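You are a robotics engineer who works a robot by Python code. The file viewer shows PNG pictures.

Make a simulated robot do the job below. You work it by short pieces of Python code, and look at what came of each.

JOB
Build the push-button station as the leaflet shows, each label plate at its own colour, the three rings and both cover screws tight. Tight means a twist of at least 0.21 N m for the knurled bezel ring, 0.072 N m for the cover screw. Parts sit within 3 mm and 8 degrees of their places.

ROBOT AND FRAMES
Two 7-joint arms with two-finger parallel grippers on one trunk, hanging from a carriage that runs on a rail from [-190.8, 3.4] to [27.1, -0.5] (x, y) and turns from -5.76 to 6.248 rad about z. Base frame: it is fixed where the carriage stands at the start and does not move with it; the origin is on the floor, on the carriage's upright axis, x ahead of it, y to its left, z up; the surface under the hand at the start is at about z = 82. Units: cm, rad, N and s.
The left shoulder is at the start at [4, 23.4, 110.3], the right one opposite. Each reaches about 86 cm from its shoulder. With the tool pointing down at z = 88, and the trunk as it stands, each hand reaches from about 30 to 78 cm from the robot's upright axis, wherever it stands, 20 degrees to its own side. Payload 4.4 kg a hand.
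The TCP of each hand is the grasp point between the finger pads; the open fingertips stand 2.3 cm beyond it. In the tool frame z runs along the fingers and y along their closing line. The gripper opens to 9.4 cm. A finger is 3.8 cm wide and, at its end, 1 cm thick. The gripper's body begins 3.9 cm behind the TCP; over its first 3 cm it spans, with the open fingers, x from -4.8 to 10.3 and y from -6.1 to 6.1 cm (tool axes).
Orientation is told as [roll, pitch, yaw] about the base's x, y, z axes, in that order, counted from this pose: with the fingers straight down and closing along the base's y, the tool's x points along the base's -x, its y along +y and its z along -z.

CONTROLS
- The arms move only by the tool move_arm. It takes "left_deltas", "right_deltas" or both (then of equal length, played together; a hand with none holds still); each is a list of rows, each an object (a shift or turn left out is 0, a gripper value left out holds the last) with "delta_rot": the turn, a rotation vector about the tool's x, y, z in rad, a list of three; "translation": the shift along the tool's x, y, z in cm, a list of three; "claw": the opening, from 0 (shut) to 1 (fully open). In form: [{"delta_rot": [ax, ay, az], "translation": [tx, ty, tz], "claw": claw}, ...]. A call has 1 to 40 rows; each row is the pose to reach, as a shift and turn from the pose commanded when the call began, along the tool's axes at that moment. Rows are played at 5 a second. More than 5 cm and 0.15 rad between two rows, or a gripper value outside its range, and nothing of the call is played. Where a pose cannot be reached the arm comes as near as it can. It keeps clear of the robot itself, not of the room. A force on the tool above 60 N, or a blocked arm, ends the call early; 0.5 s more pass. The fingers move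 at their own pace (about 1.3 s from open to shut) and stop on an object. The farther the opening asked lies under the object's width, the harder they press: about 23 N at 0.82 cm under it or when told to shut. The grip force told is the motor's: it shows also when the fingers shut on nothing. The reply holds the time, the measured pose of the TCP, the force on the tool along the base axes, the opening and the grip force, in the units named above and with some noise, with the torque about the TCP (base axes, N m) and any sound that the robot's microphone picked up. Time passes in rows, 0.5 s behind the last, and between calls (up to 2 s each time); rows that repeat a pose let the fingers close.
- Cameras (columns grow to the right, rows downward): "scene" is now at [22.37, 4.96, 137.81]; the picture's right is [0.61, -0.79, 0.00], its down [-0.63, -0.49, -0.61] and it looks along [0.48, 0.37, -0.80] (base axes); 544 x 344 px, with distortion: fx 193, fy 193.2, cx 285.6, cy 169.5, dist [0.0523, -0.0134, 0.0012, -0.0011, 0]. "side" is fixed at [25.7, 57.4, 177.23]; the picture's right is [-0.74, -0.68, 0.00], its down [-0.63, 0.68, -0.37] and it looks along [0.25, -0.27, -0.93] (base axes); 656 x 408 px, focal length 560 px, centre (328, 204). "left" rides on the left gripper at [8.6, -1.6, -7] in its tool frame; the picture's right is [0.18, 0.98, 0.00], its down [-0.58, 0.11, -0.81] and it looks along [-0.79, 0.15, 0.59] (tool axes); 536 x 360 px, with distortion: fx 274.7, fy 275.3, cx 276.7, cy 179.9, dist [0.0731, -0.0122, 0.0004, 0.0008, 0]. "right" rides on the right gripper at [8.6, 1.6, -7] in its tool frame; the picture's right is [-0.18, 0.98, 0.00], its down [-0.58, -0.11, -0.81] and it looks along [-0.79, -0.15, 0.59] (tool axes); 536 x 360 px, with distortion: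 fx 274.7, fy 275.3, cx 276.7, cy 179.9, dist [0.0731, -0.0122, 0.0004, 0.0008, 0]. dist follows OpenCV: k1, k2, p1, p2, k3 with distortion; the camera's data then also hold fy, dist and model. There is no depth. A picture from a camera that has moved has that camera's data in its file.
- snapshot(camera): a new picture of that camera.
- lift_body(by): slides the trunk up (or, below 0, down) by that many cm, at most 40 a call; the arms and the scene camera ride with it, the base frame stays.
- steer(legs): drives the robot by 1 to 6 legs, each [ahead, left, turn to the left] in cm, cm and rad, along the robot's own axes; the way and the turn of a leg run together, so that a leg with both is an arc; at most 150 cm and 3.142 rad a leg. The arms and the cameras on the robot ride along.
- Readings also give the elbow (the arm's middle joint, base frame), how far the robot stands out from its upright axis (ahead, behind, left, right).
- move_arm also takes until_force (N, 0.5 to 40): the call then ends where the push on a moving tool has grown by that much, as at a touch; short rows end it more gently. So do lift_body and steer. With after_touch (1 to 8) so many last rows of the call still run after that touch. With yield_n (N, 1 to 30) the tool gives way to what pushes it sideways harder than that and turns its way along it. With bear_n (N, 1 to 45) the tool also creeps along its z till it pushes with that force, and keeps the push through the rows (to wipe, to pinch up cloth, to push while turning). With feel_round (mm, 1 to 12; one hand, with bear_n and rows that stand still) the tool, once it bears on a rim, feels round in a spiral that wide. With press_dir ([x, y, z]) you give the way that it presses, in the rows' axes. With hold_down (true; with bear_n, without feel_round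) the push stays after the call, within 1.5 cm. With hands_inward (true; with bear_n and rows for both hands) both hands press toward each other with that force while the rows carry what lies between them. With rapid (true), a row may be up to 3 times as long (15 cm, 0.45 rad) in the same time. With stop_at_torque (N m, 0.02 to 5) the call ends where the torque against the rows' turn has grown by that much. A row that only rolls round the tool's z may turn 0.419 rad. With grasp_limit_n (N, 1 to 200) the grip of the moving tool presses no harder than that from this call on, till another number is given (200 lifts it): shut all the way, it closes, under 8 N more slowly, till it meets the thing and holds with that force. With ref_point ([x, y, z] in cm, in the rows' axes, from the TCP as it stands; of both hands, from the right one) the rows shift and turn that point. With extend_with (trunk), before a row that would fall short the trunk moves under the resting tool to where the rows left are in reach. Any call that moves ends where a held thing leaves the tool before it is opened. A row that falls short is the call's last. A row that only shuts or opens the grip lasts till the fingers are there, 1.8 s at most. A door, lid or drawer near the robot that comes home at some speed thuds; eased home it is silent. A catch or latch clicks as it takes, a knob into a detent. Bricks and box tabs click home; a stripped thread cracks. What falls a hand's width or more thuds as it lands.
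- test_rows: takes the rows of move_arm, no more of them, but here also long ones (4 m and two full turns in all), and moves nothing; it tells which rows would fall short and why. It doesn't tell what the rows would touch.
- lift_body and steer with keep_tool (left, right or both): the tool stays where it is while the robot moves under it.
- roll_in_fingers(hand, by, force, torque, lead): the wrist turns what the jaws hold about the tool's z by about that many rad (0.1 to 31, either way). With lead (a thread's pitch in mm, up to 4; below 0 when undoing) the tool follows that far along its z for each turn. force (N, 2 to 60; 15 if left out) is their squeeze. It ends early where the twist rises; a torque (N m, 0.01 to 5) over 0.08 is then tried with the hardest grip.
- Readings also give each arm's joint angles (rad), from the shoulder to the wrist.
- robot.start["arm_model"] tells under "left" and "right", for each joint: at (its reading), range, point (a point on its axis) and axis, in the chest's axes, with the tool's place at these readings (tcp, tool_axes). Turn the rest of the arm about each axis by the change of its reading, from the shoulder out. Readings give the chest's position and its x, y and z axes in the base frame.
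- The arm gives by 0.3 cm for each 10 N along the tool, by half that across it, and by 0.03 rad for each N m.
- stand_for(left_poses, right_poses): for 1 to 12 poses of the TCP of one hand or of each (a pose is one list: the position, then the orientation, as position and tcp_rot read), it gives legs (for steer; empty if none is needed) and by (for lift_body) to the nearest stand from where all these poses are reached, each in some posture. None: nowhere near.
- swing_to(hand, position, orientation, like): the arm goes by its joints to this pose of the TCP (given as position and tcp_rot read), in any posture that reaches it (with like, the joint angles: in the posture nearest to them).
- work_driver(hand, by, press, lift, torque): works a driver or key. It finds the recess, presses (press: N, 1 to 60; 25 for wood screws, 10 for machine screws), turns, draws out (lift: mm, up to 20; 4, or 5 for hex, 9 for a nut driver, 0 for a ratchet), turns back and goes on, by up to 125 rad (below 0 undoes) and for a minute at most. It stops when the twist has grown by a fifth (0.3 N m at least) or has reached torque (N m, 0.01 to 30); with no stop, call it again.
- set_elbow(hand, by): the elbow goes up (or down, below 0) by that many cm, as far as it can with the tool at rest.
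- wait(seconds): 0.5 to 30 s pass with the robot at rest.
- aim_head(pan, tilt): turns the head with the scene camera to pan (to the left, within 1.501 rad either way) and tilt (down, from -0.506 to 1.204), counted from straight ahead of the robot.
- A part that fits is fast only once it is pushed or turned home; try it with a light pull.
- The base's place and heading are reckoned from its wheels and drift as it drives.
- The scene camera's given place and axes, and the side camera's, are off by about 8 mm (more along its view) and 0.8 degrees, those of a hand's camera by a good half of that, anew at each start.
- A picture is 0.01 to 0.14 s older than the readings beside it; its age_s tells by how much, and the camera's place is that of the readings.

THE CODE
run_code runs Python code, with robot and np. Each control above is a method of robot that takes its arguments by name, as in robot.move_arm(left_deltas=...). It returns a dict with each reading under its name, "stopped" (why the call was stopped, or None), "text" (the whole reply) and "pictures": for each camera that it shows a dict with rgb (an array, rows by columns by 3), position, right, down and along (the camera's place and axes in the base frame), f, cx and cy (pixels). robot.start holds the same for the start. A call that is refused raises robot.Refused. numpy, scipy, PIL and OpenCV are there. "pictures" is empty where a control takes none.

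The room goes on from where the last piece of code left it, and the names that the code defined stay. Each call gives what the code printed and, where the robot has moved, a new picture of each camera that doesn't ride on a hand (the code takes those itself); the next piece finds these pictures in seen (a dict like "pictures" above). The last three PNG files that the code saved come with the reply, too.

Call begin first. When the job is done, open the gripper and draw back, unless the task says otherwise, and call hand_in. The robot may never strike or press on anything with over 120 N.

Request:
begin()

```text
The code runs in /workdir/runs/start0.
t: 0.0
left_position: [33.59, 52.21, 109.06]
left_tcp_rot: [0.002, 0.0, -0.001]
left_wrist_force: [-0.4, -0.6, 0.2]
left_ft_torque: [-0.01, 0.01, 0.0]
left_gripper_width: 9.39
left_grasp_force: 0.1
left_joint angles: [0.347, 2.04, -0.279, 1.976, 2.014, -1.491, 0.239]
left_elbow: [1.26, 57.52, 126.33]
right_position: [50.89, 9.6, 117.57]
right_tcp_rot: [-0.001, 0.0, 0.001]
right_wrist_force: [-0.1, 0.4, 0.8]
right_ft_torque: [0.0, -0.02, 0.04]
right_gripper_width: 9.37
right_grasp_force: 0.1
right_joint angles: [1.843, -0.054, -1.251, 1.166, -1.428, 1.951, -1.85]
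right_elbow: [39.28, -18.34, 121.34]
trunk travel left (down, up): [-40.0, 37.0]
robot x, y, heading: [0.16, -0.28, -0.0]
stands out: [55.7, 9.4, 64.8, 29.5]
chest position: [-0.14, -0.0, 110.33]
chest axes: [[1.0, 0.0, 0.0], [0.0, 1.0, 0.0], [0.0, 0.0, 1.0]]
head pan, tilt: [0.661, 0.922]
at 0 s; pictures: scene, side
```

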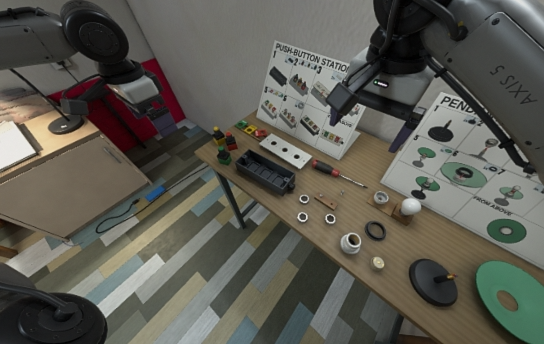

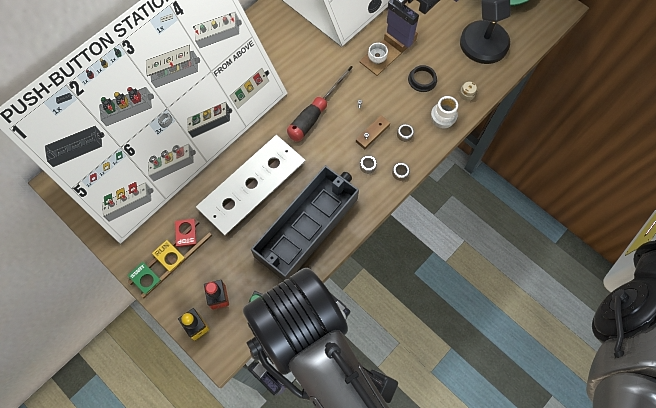

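```python
import numpy as np, cv2, time
from PIL import Image
print(robot.start.keys())
for k,v in robot.start.items():
    if k not in ('pictures',): print(k, v)
def save(img,name,scale=1):
    im=Image.fromarray(np.asarray(img).astype(np.uint8))
    if scale!=1: im=im.resize((int(im.width*scale),int(im.height*scale)),Image.BICUBIC)
    im.save(name)
r=robot.snapshot(camera='side')
print(r.keys())
p=r['pictures']['side']; print({k:v for k,v in p.items() if k!='rgb'})
save(p['rgb'],'side.png',2)
r=robot.snapshot(camera='left'); p=r['pictures']['left']; save(p['rgb'],'left.png',2)
print({k:v for k,v in p.items() if k!='rgb'})
r=robot.snapshot(camera='right'); p=r['pictures']['right']; save(p['rgb'],'right.png',2)
```

```text
dict_keys(['stopped', 'text', 't', 'left_position', 'left_tcp_rot', 'left_wrist_force', 'left_ft_torque', 'left_gripper_width', 'left_grasp_force', 'left_joint angles', 'left_elbow', 'right_position', 'right_tcp_rot', 'right_wrist_force', 'right_ft_torque', 'right_gripper_width', 'right_grasp_force', 'right_joint angles', 'right_elbow', 'trunk travel left (down, up)', 'robot x, y, heading', 'stands out', 'chest position', 'chest axes', 'head pan, tilt', 'pictures', 'arm_model'])
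stopped None
text t: 0.0
left_position: [33.59, 52.21, 109.06]
left_tcp_rot: [0.002, 0.0, -0.001]
left_wrist_force: [-0.4, -0.6, 0.2]
left_ft_torque: [-0.01, 0.01, 0.0]
left_gripper_width: 9.39
left_grasp_force: 0.1
left_joint angles: [0.347, 2.04, -0.279, 1.976, 2.014, -1.491, 0.239]
left_elbow: [1.26, 57.52, 126.33]
right_position: [50.89, 9.6, 117.57]
right_tcp_rot: [-0.001, 0.0, 0.001]
right_wrist_force: [-0.1, 0.4, 0.8]
right_ft_torque: [0.0, -0.02, 0.04]
right_gripper_width: 9.37
right_grasp_force: 0.1
right_joint angles: [1.843, -0.054, -1.251, 1.166, -1.428, 1.951, -1.85]
right_elbow: [39.28, -18.34, 121.34]
trunk travel left (down, up): [-40.0, 37.0]
robot x, y, heading: [0.16, -0.28, -0.0]
stands out: [55.7, 9.4, 64.8, 29.5]
chest position: [-0.14, -0.0, 110.33]
chest axes: [[1.0, 0.0, 0.0], [0.0, 1.0, 0.0], [0.0, 0.0, 1.0]]
head pan, tilt: [0.661, 0.922]
t 0.0
left_position [33.59, 52.21, 109.06]
left_tcp_rot [0.002, 0.0, -0.001]
left_wrist_force [-0.4, -0.6, 0.2]
left_ft_torque [-0.01, 0.01, 0.0]
left_gripper_width 9.39
left_grasp_force 0.1
left_joint angles [0.347, 2.04, -0.279, 1.976, 2.014, -1.491, 0.239]
left_elbow [1.26, 57.52, 126.33]
right_position [50.89, 9.6, 117.57]
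right_tcp_rot [-0.001, 0.0, 0.001]
right_wrist_force [-0.1, 0.4, 0.8]
right_ft_torque [0.0, -0.02, 0.04]
right_gripper_width 9.37
right_grasp_force 0.1
right_joint angles [1.843, -0.054, -1.251, 1.166, -1.428, 1.951, -1.85]
right_elbow [39.28, -18.34, 121.34]
trunk travel left (down, up) [-40.0, 37.0]
robot x, y, heading [0.16, -0.28, -0.0]
stands out [55.7, 9.4, 64.8, 29.5]
chest position [-0.14, -0.0, 110.33]
chest axes [[1.0, 0.0, 0.0], [0.0, 1.0, 0.0], [0.0, 0.0, 1.0]]
head pan, tilt [0.661, 0.922]
arm_model {'left': {'at': [0.34645, 2.04012, -0.27908, 1.97554, 2.01411, -1.49051, 0.23998], 'range': [[-1.15192, 2.96706], [-0.40143, 2.56563], [-2.56563, 2.56563], [0.03491, 2.51327], [-2.86234, 2.86234], [-2.00713, 2.00713], [-3.00197, 3.00197]], 'point': [[4.0, 16.14, 0.0], [4.0, 23.43, 0.0], [2.27, 33.46, 4.78], [1.34, 57.23, 16.23], [12.2, 57.48, 16.74], [33.63, 52.24, 14.97], [33.63, 52.24, 9.47]], 'axis': [[0.0, -1.0, 0.0], [0.9406, 0.0, 0.3396], [0.1536, -0.8919, -0.4254], [0.0321, 0.4348, -0.9], [-0.9683, 0.2367, 0.0799], [-0.2376, -0.9714, -0.0011], [-0.0006, -0.001, 1.0]], 'slides': [False, False, False, False, False, False, False], 'tcp': [33.64, 52.25, -1.23], 'tool_axes': [[-1.0, -0.0001, -0.0006], [-0.0001, 1.0, 0.001], [0.0006, 0.001, -1.0]]}, 'right': {'at': [1.84237, -0.05393, -1.25158, 1.16658, -1.42681, 1.95058, -1.84987], 'range': [[-1.15192, 2.96706], [-0.40143, 2.56563], [-2.56563, 2.56563], [0.03491, 2.51327], [-2.86234, 2.86234], [-2.00713, 2.00713], [-3.00197, 3.00197]], 'point': [[4.0, -16.14, 0.0], [4.0, -23.44, 0.0], [14.81, -22.83, 3.01], [39.61, -18.45, 10.93], [45.2, -10.17, 15.21], [50.86, 9.6, 23.41], [50.86, 9.6, 17.91]], 'axis': [[0.0, -1.0, 0.0], [0.2682, 0.0, -0.9634], [0.962, 0.0538, 0.2678], [-0.2384, -0.3133, 0.9192], [0.2557, 0.8929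, 0.3706], [-0.9614, 0.2752, 0.0005], [-0.0005, 0.0001, -1.0]], 'slides': [False, False, False, False, False, False, False], 'tcp': [50.85, 9.6, 7.21], 'tool_axes': [[-1.0, -0.0003, 0.0005], [-0.0003, 1.0, 0.0001], [-0.0005, 0.0001, -1.0]]}}
dict_keys(['stopped', 'text', 'taken', 'pictures'])
{'position': array([ 25.7 ,  57.4 , 177.23]), 'right': array([-0.7354, -0.6776,  0.    ]), 'down': array([-0.6298,  0.6835, -0.3691]), 'along': array([ 0.2501, -0.2714, -0.9294]), 'f': 560.5, 'cx': 328.0, 'cy': 204.0, 'age_s': 0.099}
{'position': array([ 25.08,  50.57, 116.06]), 'right': array([-1.854e-01,  9.827e-01,  5.000e-04]), 'down': array([0.5818, 0.1093, 0.806 ]), 'along': array([ 0.792 ,  0.1497, -0.592 ]), 'f': 274.7, 'cx': 276.7, 'cy': 179.9, 'fy': 275.3, 'dist': array([ 0.0731, -0.0122,  0.0004,  0.0008,  0.    ]), 'model': 'radial', 'age_s': 0.094}
at 0 s; pictures: side.png, left.png, right.png
```

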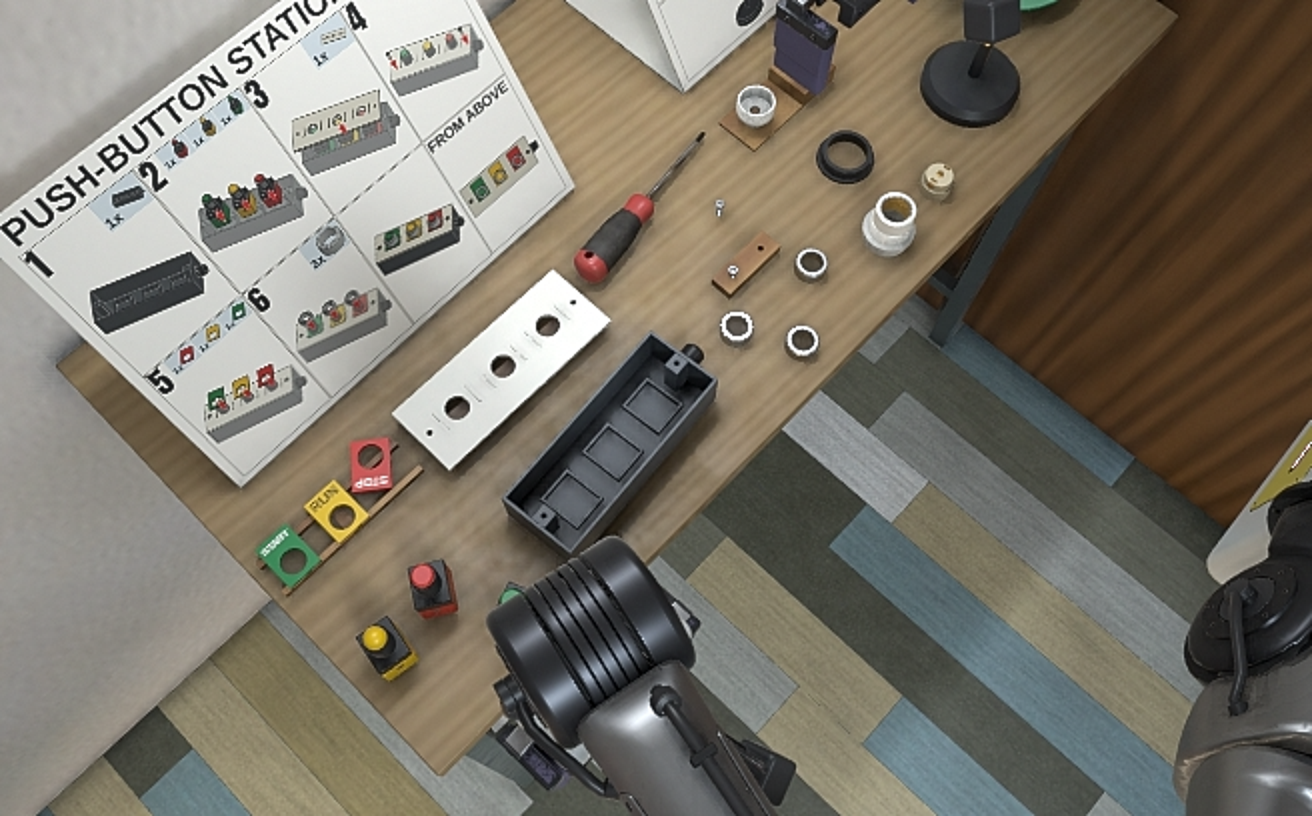

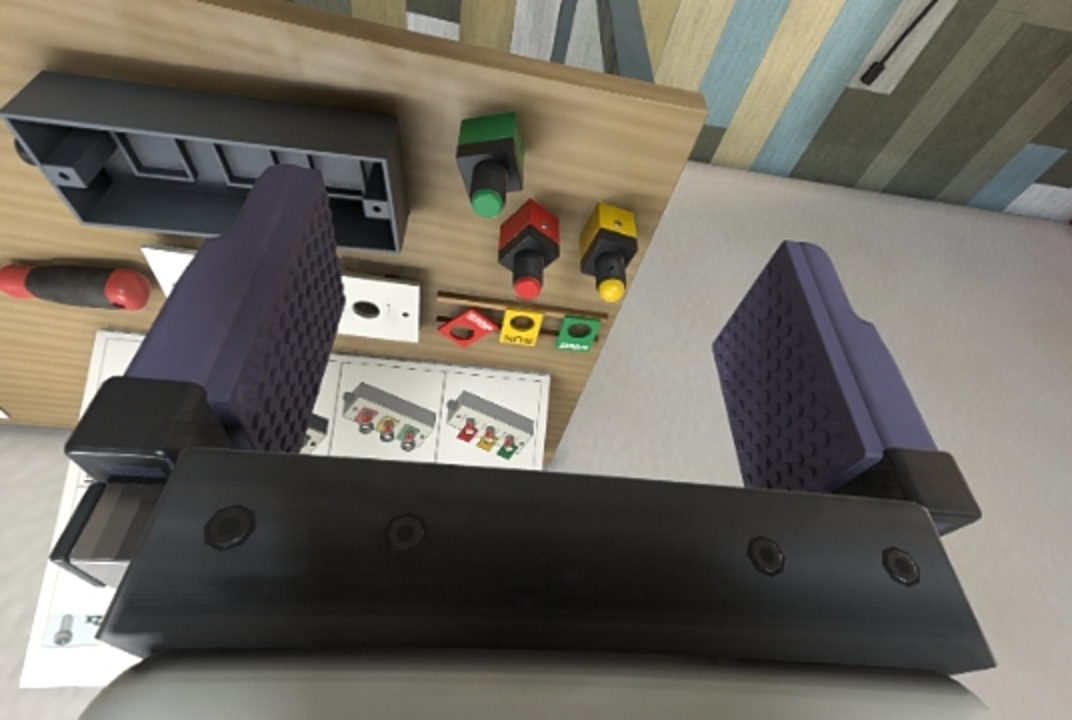

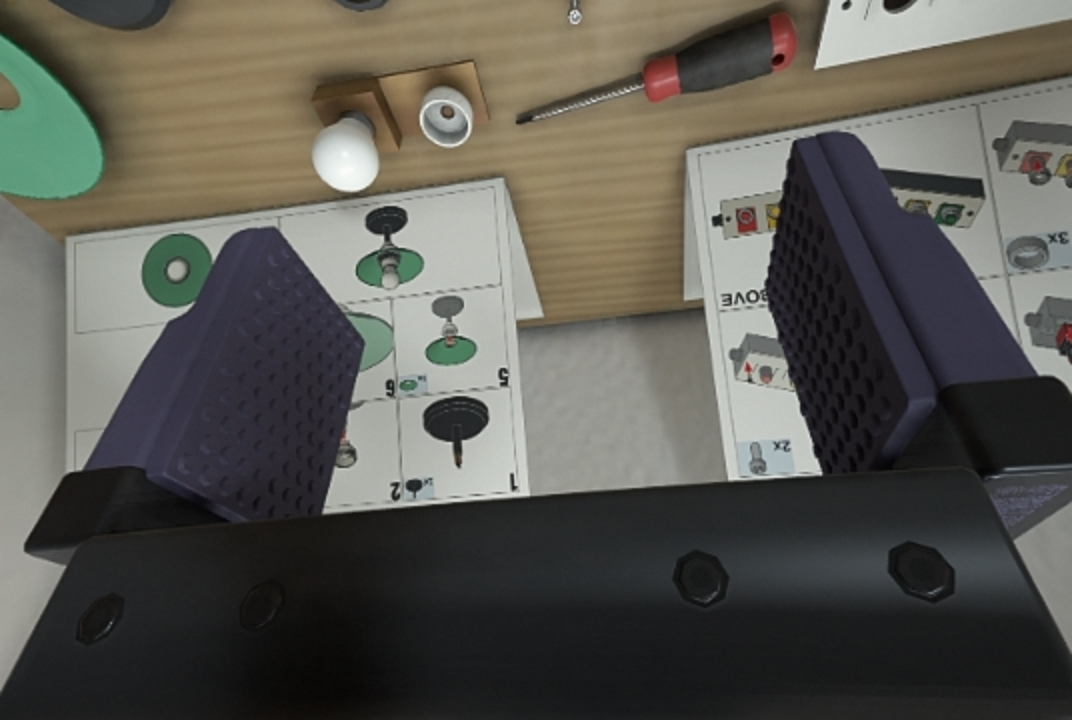

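```python
from scipy.spatial.transform import Rotation as Rot
R0=np.array([[-1,0,0],[0,1,0],[0,0,-1.]])
def rpy2R(rpy): return Rot.from_euler('xyz',rpy).as_matrix()@R0
def R2rpy(R): return Rot.from_matrix(R@R0.T).as_euler('xyz')
def K_of(p): return np.array([[p['f'],0,p['cx']],[0,p.get('fy',p['f']),p['cy']],[0,0,1.]])
def D_of(p): return np.array(p.get('dist',np.zeros(5)),float)
def camR(p): return np.array([p['right'],p['down'],p['along']]).T
def ray(p,uv):
    n=cv2.undistortPoints(np.array(uv,float).reshape(-1,1,2),K_of(p),D_of(p)).reshape(-1,2)
    d=np.c_[n,np.ones(len(n))]@camR(p).T
    return d/np.linalg.norm(d,axis=1,keepdims=True)
def bp(p,uv,z):
    d=ray(p,uv); o=np.array(p['position'])
    t=(z-o[2])/d[:,2]
    out=o+d*t[:,None]
    return out[0] if np.ndim(uv)==1 else out
def proj(p,X):
    X2=np.array(X,float).reshape(-1,3)
    c=(X2-np.array(p['position']))@camR(p)
    uv,_=cv2.projectPoints(c,np.zeros(3),np.zeros(3),K_of(p),D_of(p))
    uv=uv.reshape(-1,2)
    return uv[0] if np.ndim(X)==1 else uv
def tri(obs):
    A=np.zeros((3,3));b=np.zeros(3)
    for p,uv in obs:
        d=ray(p,uv)[0];M=np.eye(3)-np.outer(d,d);A+=M;b+=M@np.array(p['position'])
    X=np.linalg.solve(A,b)
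    return X,[np.round(proj(p,X)-np.array(uv),1) for p,uv in obs]
np.set_printoptions(precision=3,suppress=True,linewidth=160)
def snap(c): return robot.snapshot(camera=c)['pictures'][c]
def crop(p,box,s,name,grid=0):
    img=p['rgb'] if isinstance(p,dict) else p
    x0,y0,x1,y1=[int(v) for v in box]
    x0=max(x0,0);y0=max(y0,0)
    im=np.ascontiguousarray(img[y0:y1,x0:x1])
    im=cv2.resize(im,None,fx=s,fy=s,interpolation=cv2.INTER_CUBIC)
    if grid:
        for x in range((x0//grid+1)*grid,x1,grid):
            X=int((x-x0+.5)*s); cv2.line(im,(X,0),(X,8),(255,255,0),1); cv2.putText(im,str(x),(X-12,20),0,0.4,(255,255,0),1)
        for y in range((y0//grid+1)*grid,y1,grid):
            Y=int((y-y0+.5)*s); cv2.line(im,(0,Y),(8,Y),(255,255,0),1); cv2.putText(im,str(y),(10,Y+4),0,0.4,(255,255,0),1)
    Image.fromarray(im).save(name); return im
S0=snap('side')
pts={'box c1':(503,499,86),'box c2':(652,333,86),'box c3':(717,381,86),'box c4':(572,555,86),'cover1':(392,413,83),'cover2':(554,270,83),'cover3':(609,320,83),'cover4':(449,470,83),
'red':(424,577,88),'yel':(375,638,88),'grn':(510,595,88),'pG':(289,556,83),'pY':(337,512,83),'pR':(371,464,83),'r1':(737,326,83),'r2':(801,341,83),'r3':(811,263,83),'screw1':(719,206,83),'screw2':(733,271,84),'drv handle':(591,266,83.5),'drv tip':(702,134,82.5),'tbl corner':(440,774,82),'tbl c2':(57,365,82),'tbl c3':(1177,14,82),'leaf1':(240,486,82),'leaf2':(574,187,82)}
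for k,(u,v,z) in pts.items(): print(k,bp(S0,(u/2,v/2),z))
crop(S0,(0,0,300,250),4.5,'a.png')
crop(S0,(270,50,480,220),6,'b.png')
```

```text
box c1 [54.166 45.662 86.   ]
box c2 [55.434 25.665 86.   ]
box c3 [48.024 25.216 86.   ]
box c4 [46.471 45.178 86.   ]
cover1 [68.256 46.391 83.   ]
cover2 [67.758 26.072 83.   ]
cover3 [60.274 26.356 83.   ]
cover4 [60.529 46.638 83.   ]
red [53.541 54.853 88.   ]
yel [52.796 60.835 88.   ]
grn [47.384 51.175 88.   ]
pG [64.978 61.319 83.   ]
pY [64.906 55.917 83.   ]
pR [66.023 50.94  83.   ]
r1 [51.078 18.727 83.   ]
r2 [45.704 15.869 83.   ]
r3 [50.269  8.931 83.   ]
screw1 [60.892 10.154 83.   ]
screw2 [54.857 15.073 84.   ]
drv handle [65.259 23.558 83.5  ]
drv tip [67.903  4.766 82.5  ]
tbl corner [42.587 64.867 82.   ]
tbl c2 [95.123 64.106 82.   ]
tbl c3 [ 41.142 -41.031  82.   ]
leaf1 [73.479 60.153 82.   ]
leaf2 [73.286 17.759 82.   ]
at 0 s; pictures: a.png, b.png
```

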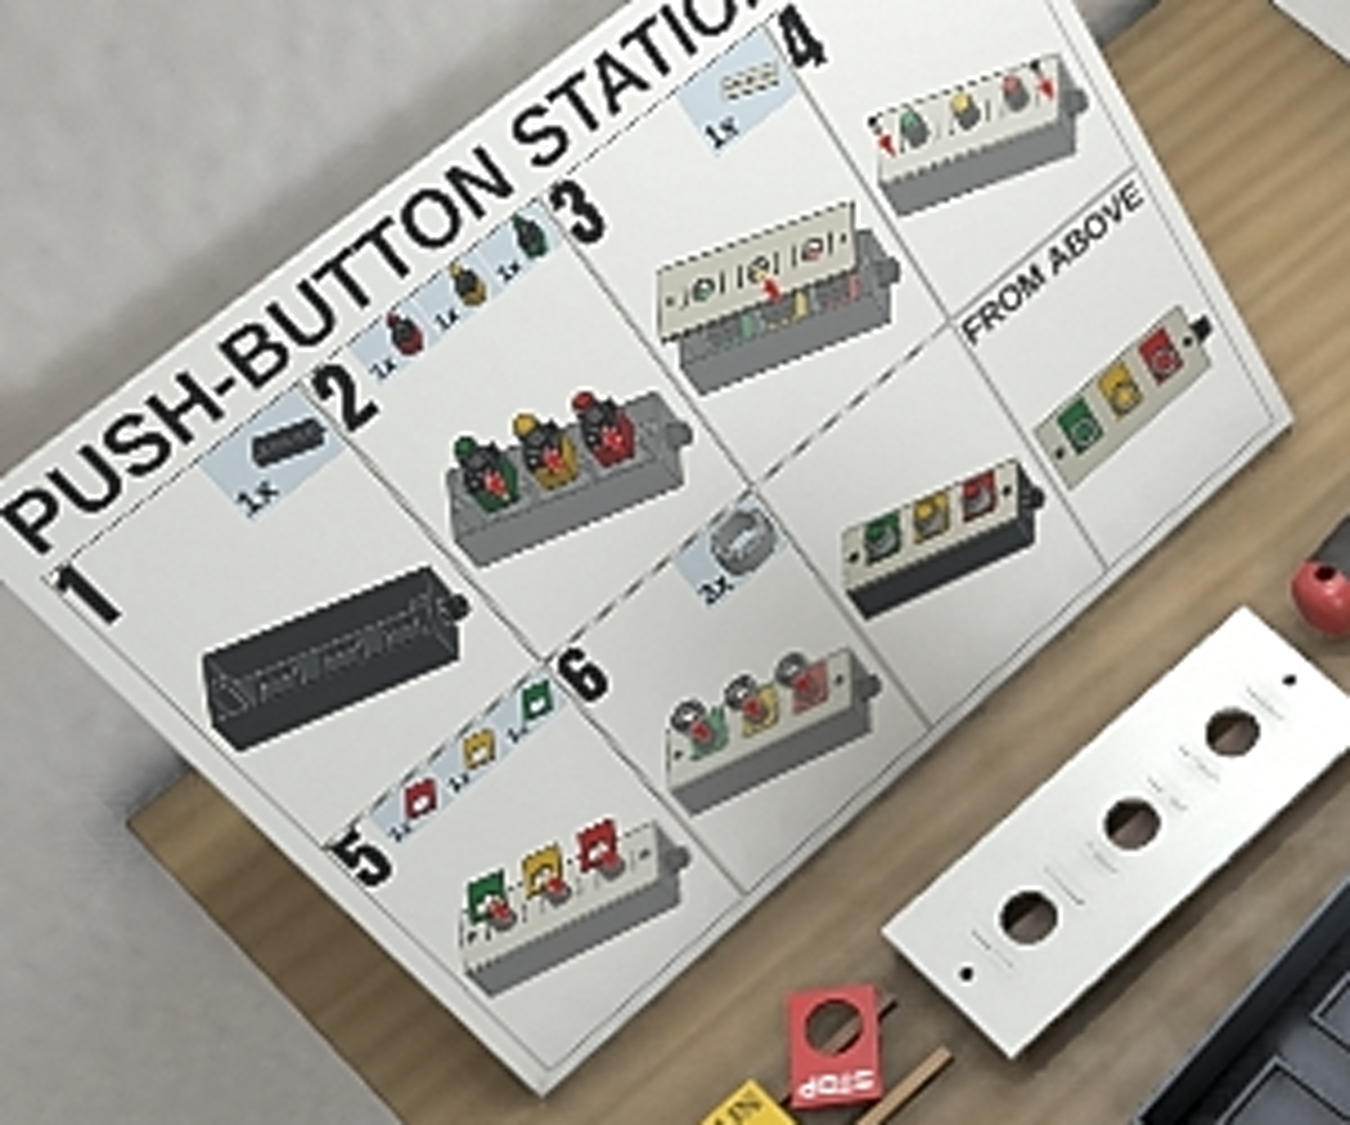

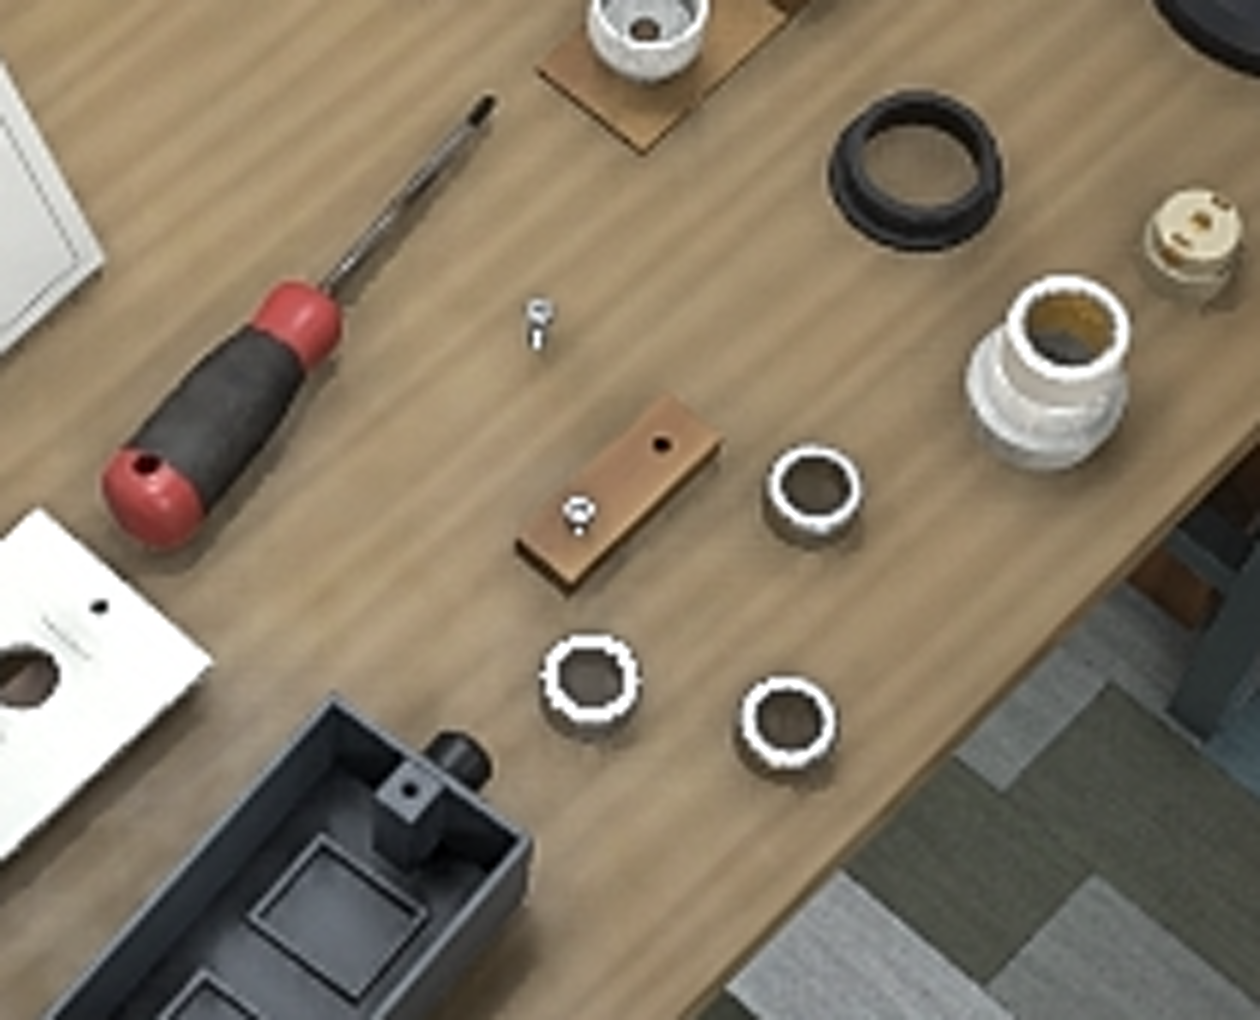

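```python
LAST={}
def upd(r):
    LAST.clear(); LAST.update({k:v for k,v in r.items() if k!='pictures'}); return r
upd(robot.start)
def pose(h,r=None):
    r=r or LAST
    return np.array(r[h+'_position'],float), rpy2R(r[h+'_tcp_rot'])
def brief(r,h=None):
    for hh in ([h] if h else ['left','right']):
        print(hh,'pos',r[hh+'_position'],'rot',r[hh+'_tcp_rot'],'F',r[hh+'_wrist_force'],'T',r[hh+'_ft_torque'],'w',r[hh+'_gripper_width'],'g',r[hh+'_grasp_force'])
    extra=[l for l in r['text'].split('\n') if not l.startswith(('t:','left_','right_','trunk travel','robot x','stands out','chest','head pan'))]
    if r['stopped'] or extra: print('  stopped:',r['stopped'],'|',extra)
def mkrows(P0,Rc,P1,R1,step=3.,rstep=0.12,claw=None,nmin=1):
    dt=Rc.T@(np.array(P1,float)-P0); rv=Rot.from_matrix(Rc.T@R1).as_rotvec()
    n=max(nmin,int(np.ceil(np.linalg.norm(dt)/step)),int(np.ceil(np.linalg.norm(rv)/rstep)))
    rows=[]
    for i in range(1,n+1):
        d={'translation':(dt*i/n).tolist(),'delta_rot':(rv*i/n).tolist()}
        if claw is not None: d['claw']=float(claw)
        rows.append(d)
    return rows
def mv(h,rows,**kw): return upd(robot.move_arm(**{h+'_deltas':rows},**kw))
def goto(h,P1=None,R1=None,step=3.,rstep=0.12,claw=None,v=True,**kw):
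    P0,Rc=pose(h)
    P1=P0 if P1 is None else np.array(P1,float); R1=Rc if R1 is None else R1
    rows=mkrows(P0,Rc,P1,R1,step,rstep,claw)
    while len(rows)>40:
        r=mv(h,rows[:40],**kw)
        if r['stopped']: brief(r,h); return r
        P0,Rc=pose(h); rows=mkrows(P0,Rc,P1,R1,step,rstep,claw)
    r=mv(h,rows,**kw)
    if v or r['stopped']: brief(r,h)
    return r
def test(h,P1,R1):
    P0,Rc=pose(h); rows=mkrows(P0,Rc,P1,R1,5,0.15)
    return robot.test_rows(**{h+'_deltas':rows})['text']
def RY(yaw,pitch=0,roll=0): return rpy2R([roll,pitch,yaw])
r=goto('right',[42,-8,118],RY(0))
print(r['text']); print(r['pictures'].keys())
r=goto('left',[33,45,114],RY(0))
```

```text
right pos [42.35, -7.06, 117.89] rot [-0.001, 0.0, 0.001] F [-0.8, -0.1, 0.1] T [-0.04, -0.01, -0.01] w 9.37 g 0.2
  stopped: stopped in row 7 (right hand): the arm was blocked (forearm on something outside); the commanded pose is now the measured one | ["right joints allow a turn about the tool's z of: [5.411, -1.396]", 'the right forearm leant on something, up to 35 N', 'stops so far: 1', 'stopped in row 7 (right hand): the arm was blocked (forearm on something outside); the commanded pose is now the measured one']
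t: 2.1
left_position: [33.66, 52.44, 109.16]
left_tcp_rot: [0.002, 0.0, -0.001]
left_wrist_force: [1.0, 0.1, 0.6]
left_ft_torque: [-0.02, 0.02, 0.04]
left_gripper_width: 9.39
left_grasp_force: 0.1
left_joint angles: [0.347, 2.04, -0.281, 1.976, 2.012, -1.489, 0.241]
left_elbow: [1.44, 57.24, 126.46]
right_position: [42.35, -7.06, 117.89]
right_tcp_rot: [-0.001, 0.0, 0.001]
right_wrist_force: [-0.8, -0.1, 0.1]
right_ft_torque: [-0.04, -0.01, -0.01]
right_gripper_width: 9.37
right_grasp_force: 0.2
right_joint angles: [2.046, 0.483, -1.471, 1.826, -1.073, 1.759, -1.73]
right_elbow: [34.64, -37.79, 126.7]
right joints allow a turn about the tool's z of: [5.411, -1.396]
the right forearm leant on something, up to 35 N
trunk travel left (down, up): [-40.1, 36.9]
robot x, y, heading: [0.16, -0.28, -0.0]
stands out: [47.1, 9.4, 64.9, 44.4]
chest position: [0.09, 0.04, 110.31]
chest axes: [[1.0, 0.0001, -0.0001], [-0.0001, 1.0, 0.0009], [0.0001, -0.0009, 1.0]]
head pan, tilt: [0.661, 0.922]
stops so far: 1
stopped in row 7 (right hand): the arm was blocked (forearm on something outside); the commanded pose is now the measured one
dict_keys([])
left pos [32.96, 44.76, 113.9] rot [0.004, 0.0, -0.001] F [-0.9, 0.3, 1.5] T [0.02, -0.01, 0.01] w 9.39 g 0.1
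  stopped: None | ["left joints allow a turn about the tool's z of: [3.491, -2.793]", 'the right forearm leant on something, up to 10 N', 'stops so far: 1']
at 3 s; pictures: scene, side
```

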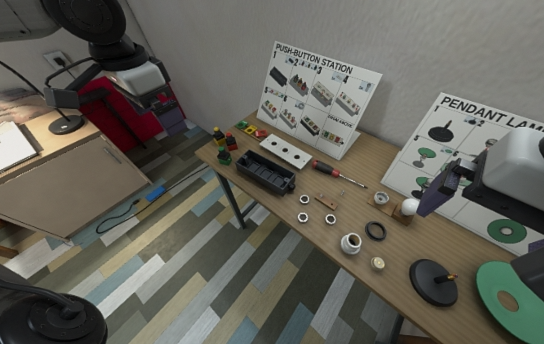

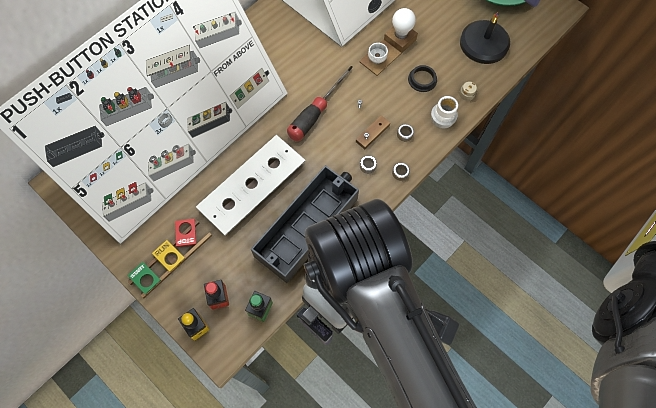

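```python
r=goto('right',[47,2,118],RY(0),step=2)
print(r['right_elbow'],r['stands out'])
ims=[]
for pan,tilt in [(-1.3,0.3),(-0.4,0.3),(0.5,0.3),(1.45,0.3)]:
    r=upd(robot.aim_head(pan=pan,tilt=tilt)); ims.append(snap('scene'))
brief(r)
save(np.vstack([np.hstack([ims[3]['rgb'],ims[2]['rgb']]),np.hstack([ims[1]['rgb'],ims[0]['rgb']])]),'a.png',1.3)
```

```text
right pos [47.04, 1.7, 117.93] rot [-0.002, 0.002, 0.001] F [0.0, 0.7, -0.3] T [0.03, 0.01, 0.03] w 9.37 g 0.0
  stopped: None | ["right joints allow a turn about the tool's z of: [5.411, -1.222]", 'the right forearm leant on something, up to 9 N', 'stops so far: 1']
[37.48, -28.51, 126.77] [51.7, 9.4, 63.5, 35.0]
left pos [32.96, 44.77, 113.88] rot [0.002, 0.0, -0.001] F [0.1, -0.1, 0.0] T [-0.01, 0.03, -0.01] w 9.39 g 0.1
right pos [47.05, 1.72, 117.93] rot [-0.001, 0.0, 0.001] F [0.0, 0.2, 0.3] T [-0.01, 0.01, -0.01] w 9.37 g 0.1
  stopped: None | ['stops so far: 1']
at 12 s; pictures: scene, side, a.png
```

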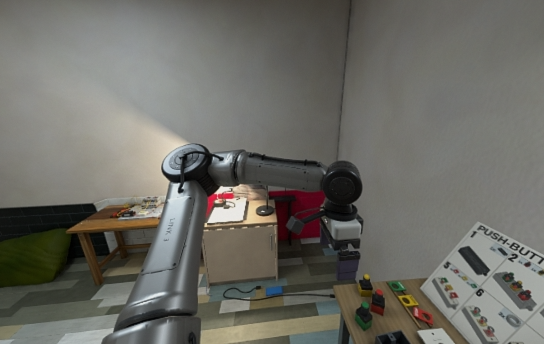

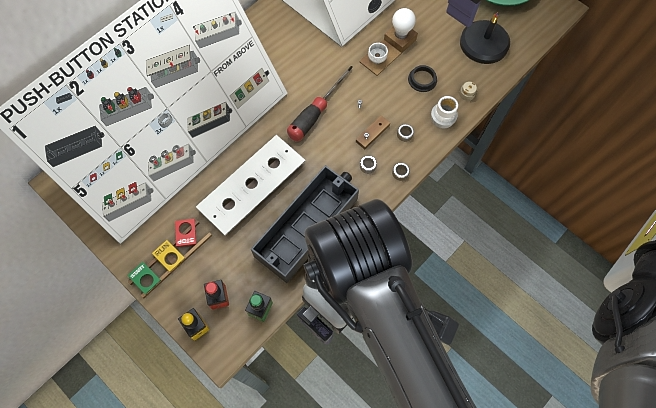

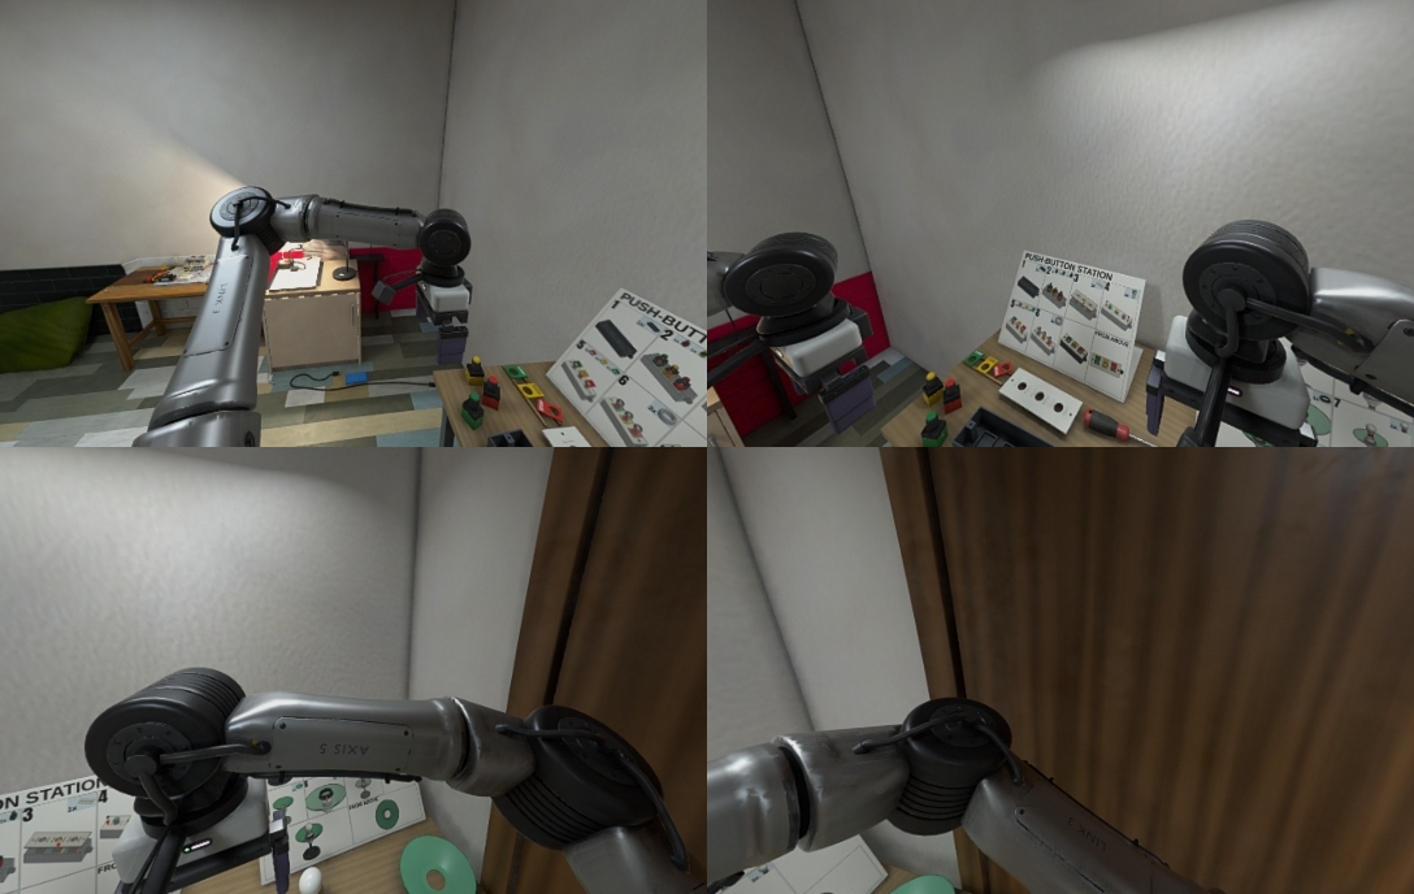

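```python
Lp=[[65,62,85,0,0,0],[53,61,88,0,0,0],[64,36,85,0,0,0],[51,35,88,0,0,0],[46,16,85,0,0,0],[61,10,85,0,0,0],[51,27,110,0,0,0],[51,44,110,0,0,0]]
Rp=[[51,44,88,0,0,0],[46,16,85,0,0,0],[61,10,85,0,0,0],[66,20,85,0,0,0],[51,27,110,0,0,0],[51,44,110,0,0,0]]
print(robot.stand_for(left_poses=Lp,right_poses=Rp))
print(robot.stand_for(left_poses=Lp))
r=upd(robot.steer(legs=[[20,0,0],[0,0,0.4]])); print(r['text'])
r=upd(robot.aim_head(pan=0.35,tilt=1.0))
```

```text
{'stopped': None, 'text': 'legs: [[24.26, -0.44, 0.0], [0.0, 0.0, 0.524]]\nby: 0.0', 'legs': [[24.26, -0.44, 0.0], [0.0, 0.0, 0.524]], 'by': 0.0, 'pictures': {}}
{'stopped': None, 'text': 'legs: [[14.99, -0.28, 0.0]]\nby: 0.0', 'legs': [[14.99, -0.28, 0.0]], 'by': 0.0, 'pictures': {}}
t: 14.6
left_position: [33.58, 53.73, 114.05]
left_tcp_rot: [0.001, -0.002, 0.392]
left_wrist_force: [-0.5, -0.6, -0.1]
left_ft_torque: [-0.02, -0.03, 0.0]
left_gripper_width: 9.39
left_grasp_force: 0.0
left_joint angles: [0.257, 2.126, -0.037, 2.075, 2.159, -1.518, 0.407]
left_elbow: [0.68, 51.75, 130.09]
right_position: [62.68, 19.34, 117.88]
right_tcp_rot: [-0.002, -0.001, 0.392]
right_wrist_force: [-0.6, -0.1, 0.9]
right_ft_torque: [-0.01, -0.03, 0.02]
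right_gripper_width: 9.37
right_grasp_force: 0.1
right_joint angles: [2.028, 0.22, -1.503, 1.517, -1.127, 1.752, -1.789]
right_elbow: [65.42, -12.56, 126.86]
trunk travel left (down, up): [-40.0, 37.0]
robot x, y, heading: [20.3, -0.22, 0.396]
stands out: [51.7, 9.4, 63.5, 35.0]
chest position: [19.88, -0.36, 110.23]
chest axes: [[0.9245, 0.3812, 0.0], [-0.3812, 0.9245, 0.0], [0.0, 0.0, 1.0]]
head pan, tilt: [1.45, 0.302]
stops so far: 1
at 16 s; pictures: scene, side
```

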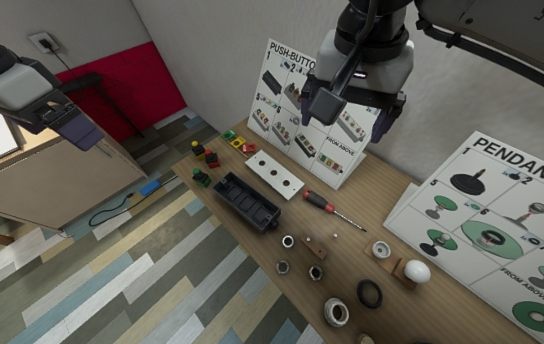

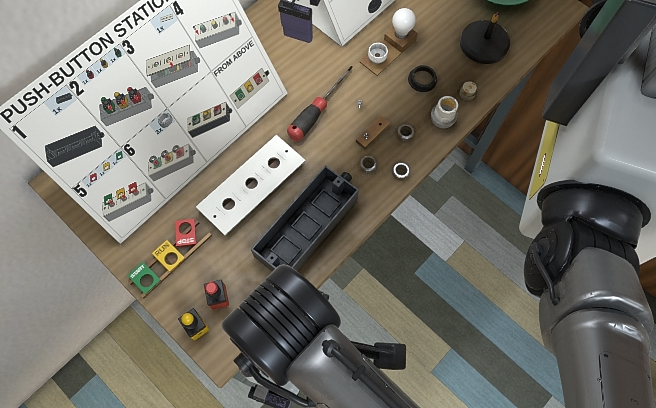

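```python
r=upd(robot.steer(legs=[[3.75,-1.6,0],[0,0,0.125]])); print(r['robot x, y, heading'],r['right_position'],r['right_elbow'])
r=goto('right',[60,8,116],RY(0.5),step=2.5); print(r['right_elbow'])
r=goto('left',[50,46,108],RY(0.0),step=3); print(r['left_elbow'])
r=goto('left',[58,42,106],RY(0.0,-0.6),step=3); print(r['left_elbow'])
p=snap('left'); save(np.rot90(p['rgb'],2),'a.png',2.4)
```

```text
[24.05, -0.31, 0.514] [63.92, 24.41, 117.89] [70.77, -6.76, 126.95]
right pos [59.97, 8.25, 115.94] rot [-0.002, 0.002, 0.499] F [-0.1, 0.6, -0.6] T [-0.01, 0.02, 0.0] w 9.37 g 0.1
  stopped: None | ["right joints allow a turn about the tool's z of: [5.236, -1.571]", 'stops so far: 1']
[73.3, -20.96, 125.96]
left pos [49.95, 46.04, 107.95] rot [-0.001, 0.004, -0.002] F [0.1, 0.4, 0.1] T [0.0, -0.02, -0.02] w 9.39 g 0.1
  stopped: None | ["left joints allow a turn about the tool's z of: [3.491, -2.793]", 'stops so far: 1']
[19.01, 51.99, 132.54]
left pos [58.01, 41.77, 106.09] rot [0.003, -0.604, 0.002] F [0.7, 0.1, -0.8] T [0.0, 0.01, -0.01] w 9.39 g 0.0
  stopped: None | ["left joints allow a turn about the tool's z of: [3.665, -2.269]", 'stops so far: 1']
[20.37, 53.1, 130.76]
at 24 s; pictures: scene, side, a.png
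```

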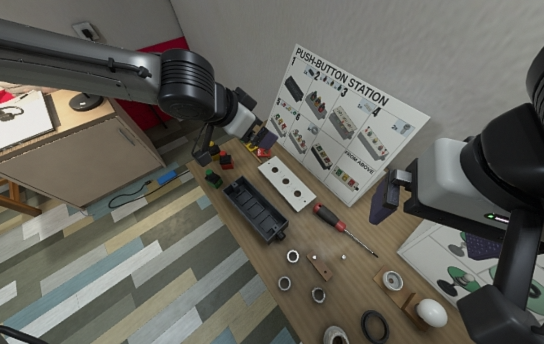

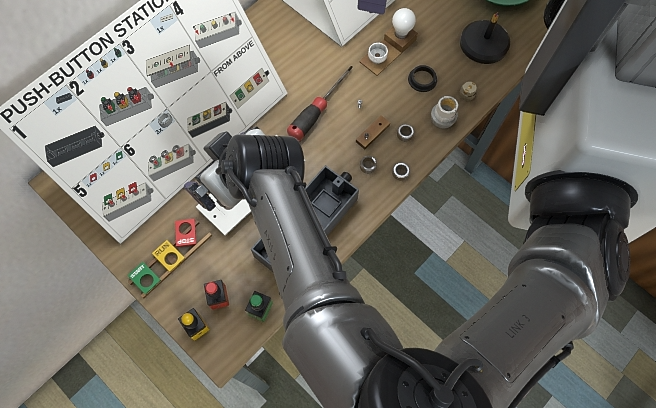

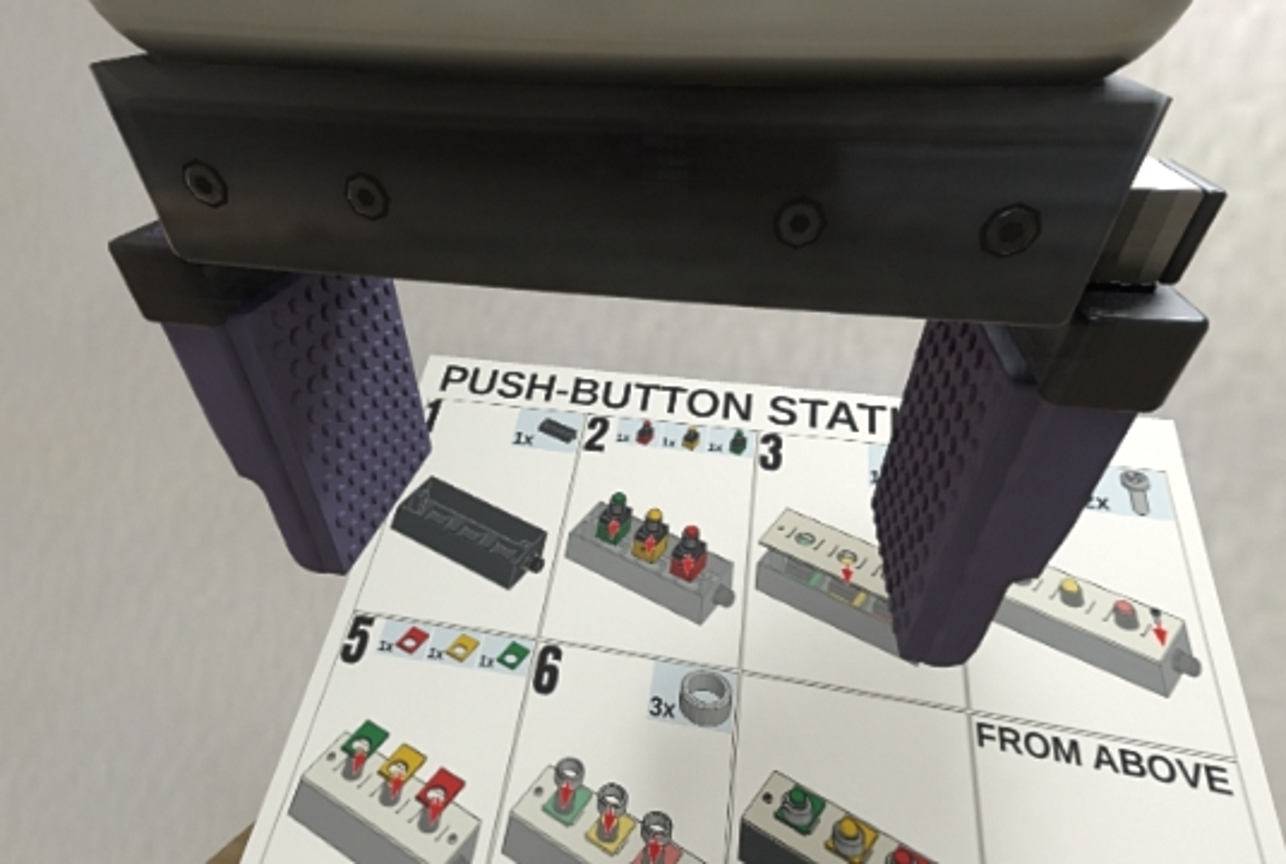

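```python
sc=seen['scene']
print(tri([(p,(355.8,211.1)),(sc,(296,43))])); print(tri([(p,(46.3,184)),(sc,(430,116))]))
r=goto('left',[64,27,97],RY(0.0,-0.3),step=3); print(r['left_elbow'])
p=snap('left'); save(np.rot90(p['rgb'],2)[100:],'a.png',2.6)
r=goto('left',[64,50,97],RY(0.0,-0.3),step=3); print(r['left_elbow'])
p=snap('left'); save(np.rot90(p['rgb'],2)[100:],'b.png',2.6)
```

```text
(array([ 85.264,  58.328, 108.914]), [array([1.1, 1. ]), array([0.5, 0.6])])
(array([ 85.735,  17.89 , 108.992]), [array([-0.3, -0.3]), array([-0. , -0.2])])
left pos [62.57, 31.14, 99.36] rot [-0.001, -0.378, 0.0] F [0.3, -0.3, 0.3] T [0.01, 0.01, -0.01] w 9.39 g 0.1
  stopped: None | ['left hand out of reach, approached as far as the arm can: row 6 (row 6: joint 1, 2 at its end (1 is at the shoulder); short by 2.3 cm and 0.035 rad)', "left joints allow a turn about the tool's z of: [3.84, -1.92]", 'stops so far: 1']
[33.36, 52.67, 122.73]
left pos [63.82, 49.94, 97.07] rot [-0.007, -0.3, -0.001] F [-0.2, 0.7, 0.1] T [-0.02, -0.01, 0.0] w 9.39 g 0.0
  stopped: None | ["left joints allow a turn about the tool's z of: [3.316, -2.793]", 'stops so far: 1']
[28.43, 55.59, 121.85]
at 27 s; pictures: scene, side, a.png, b.png
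```

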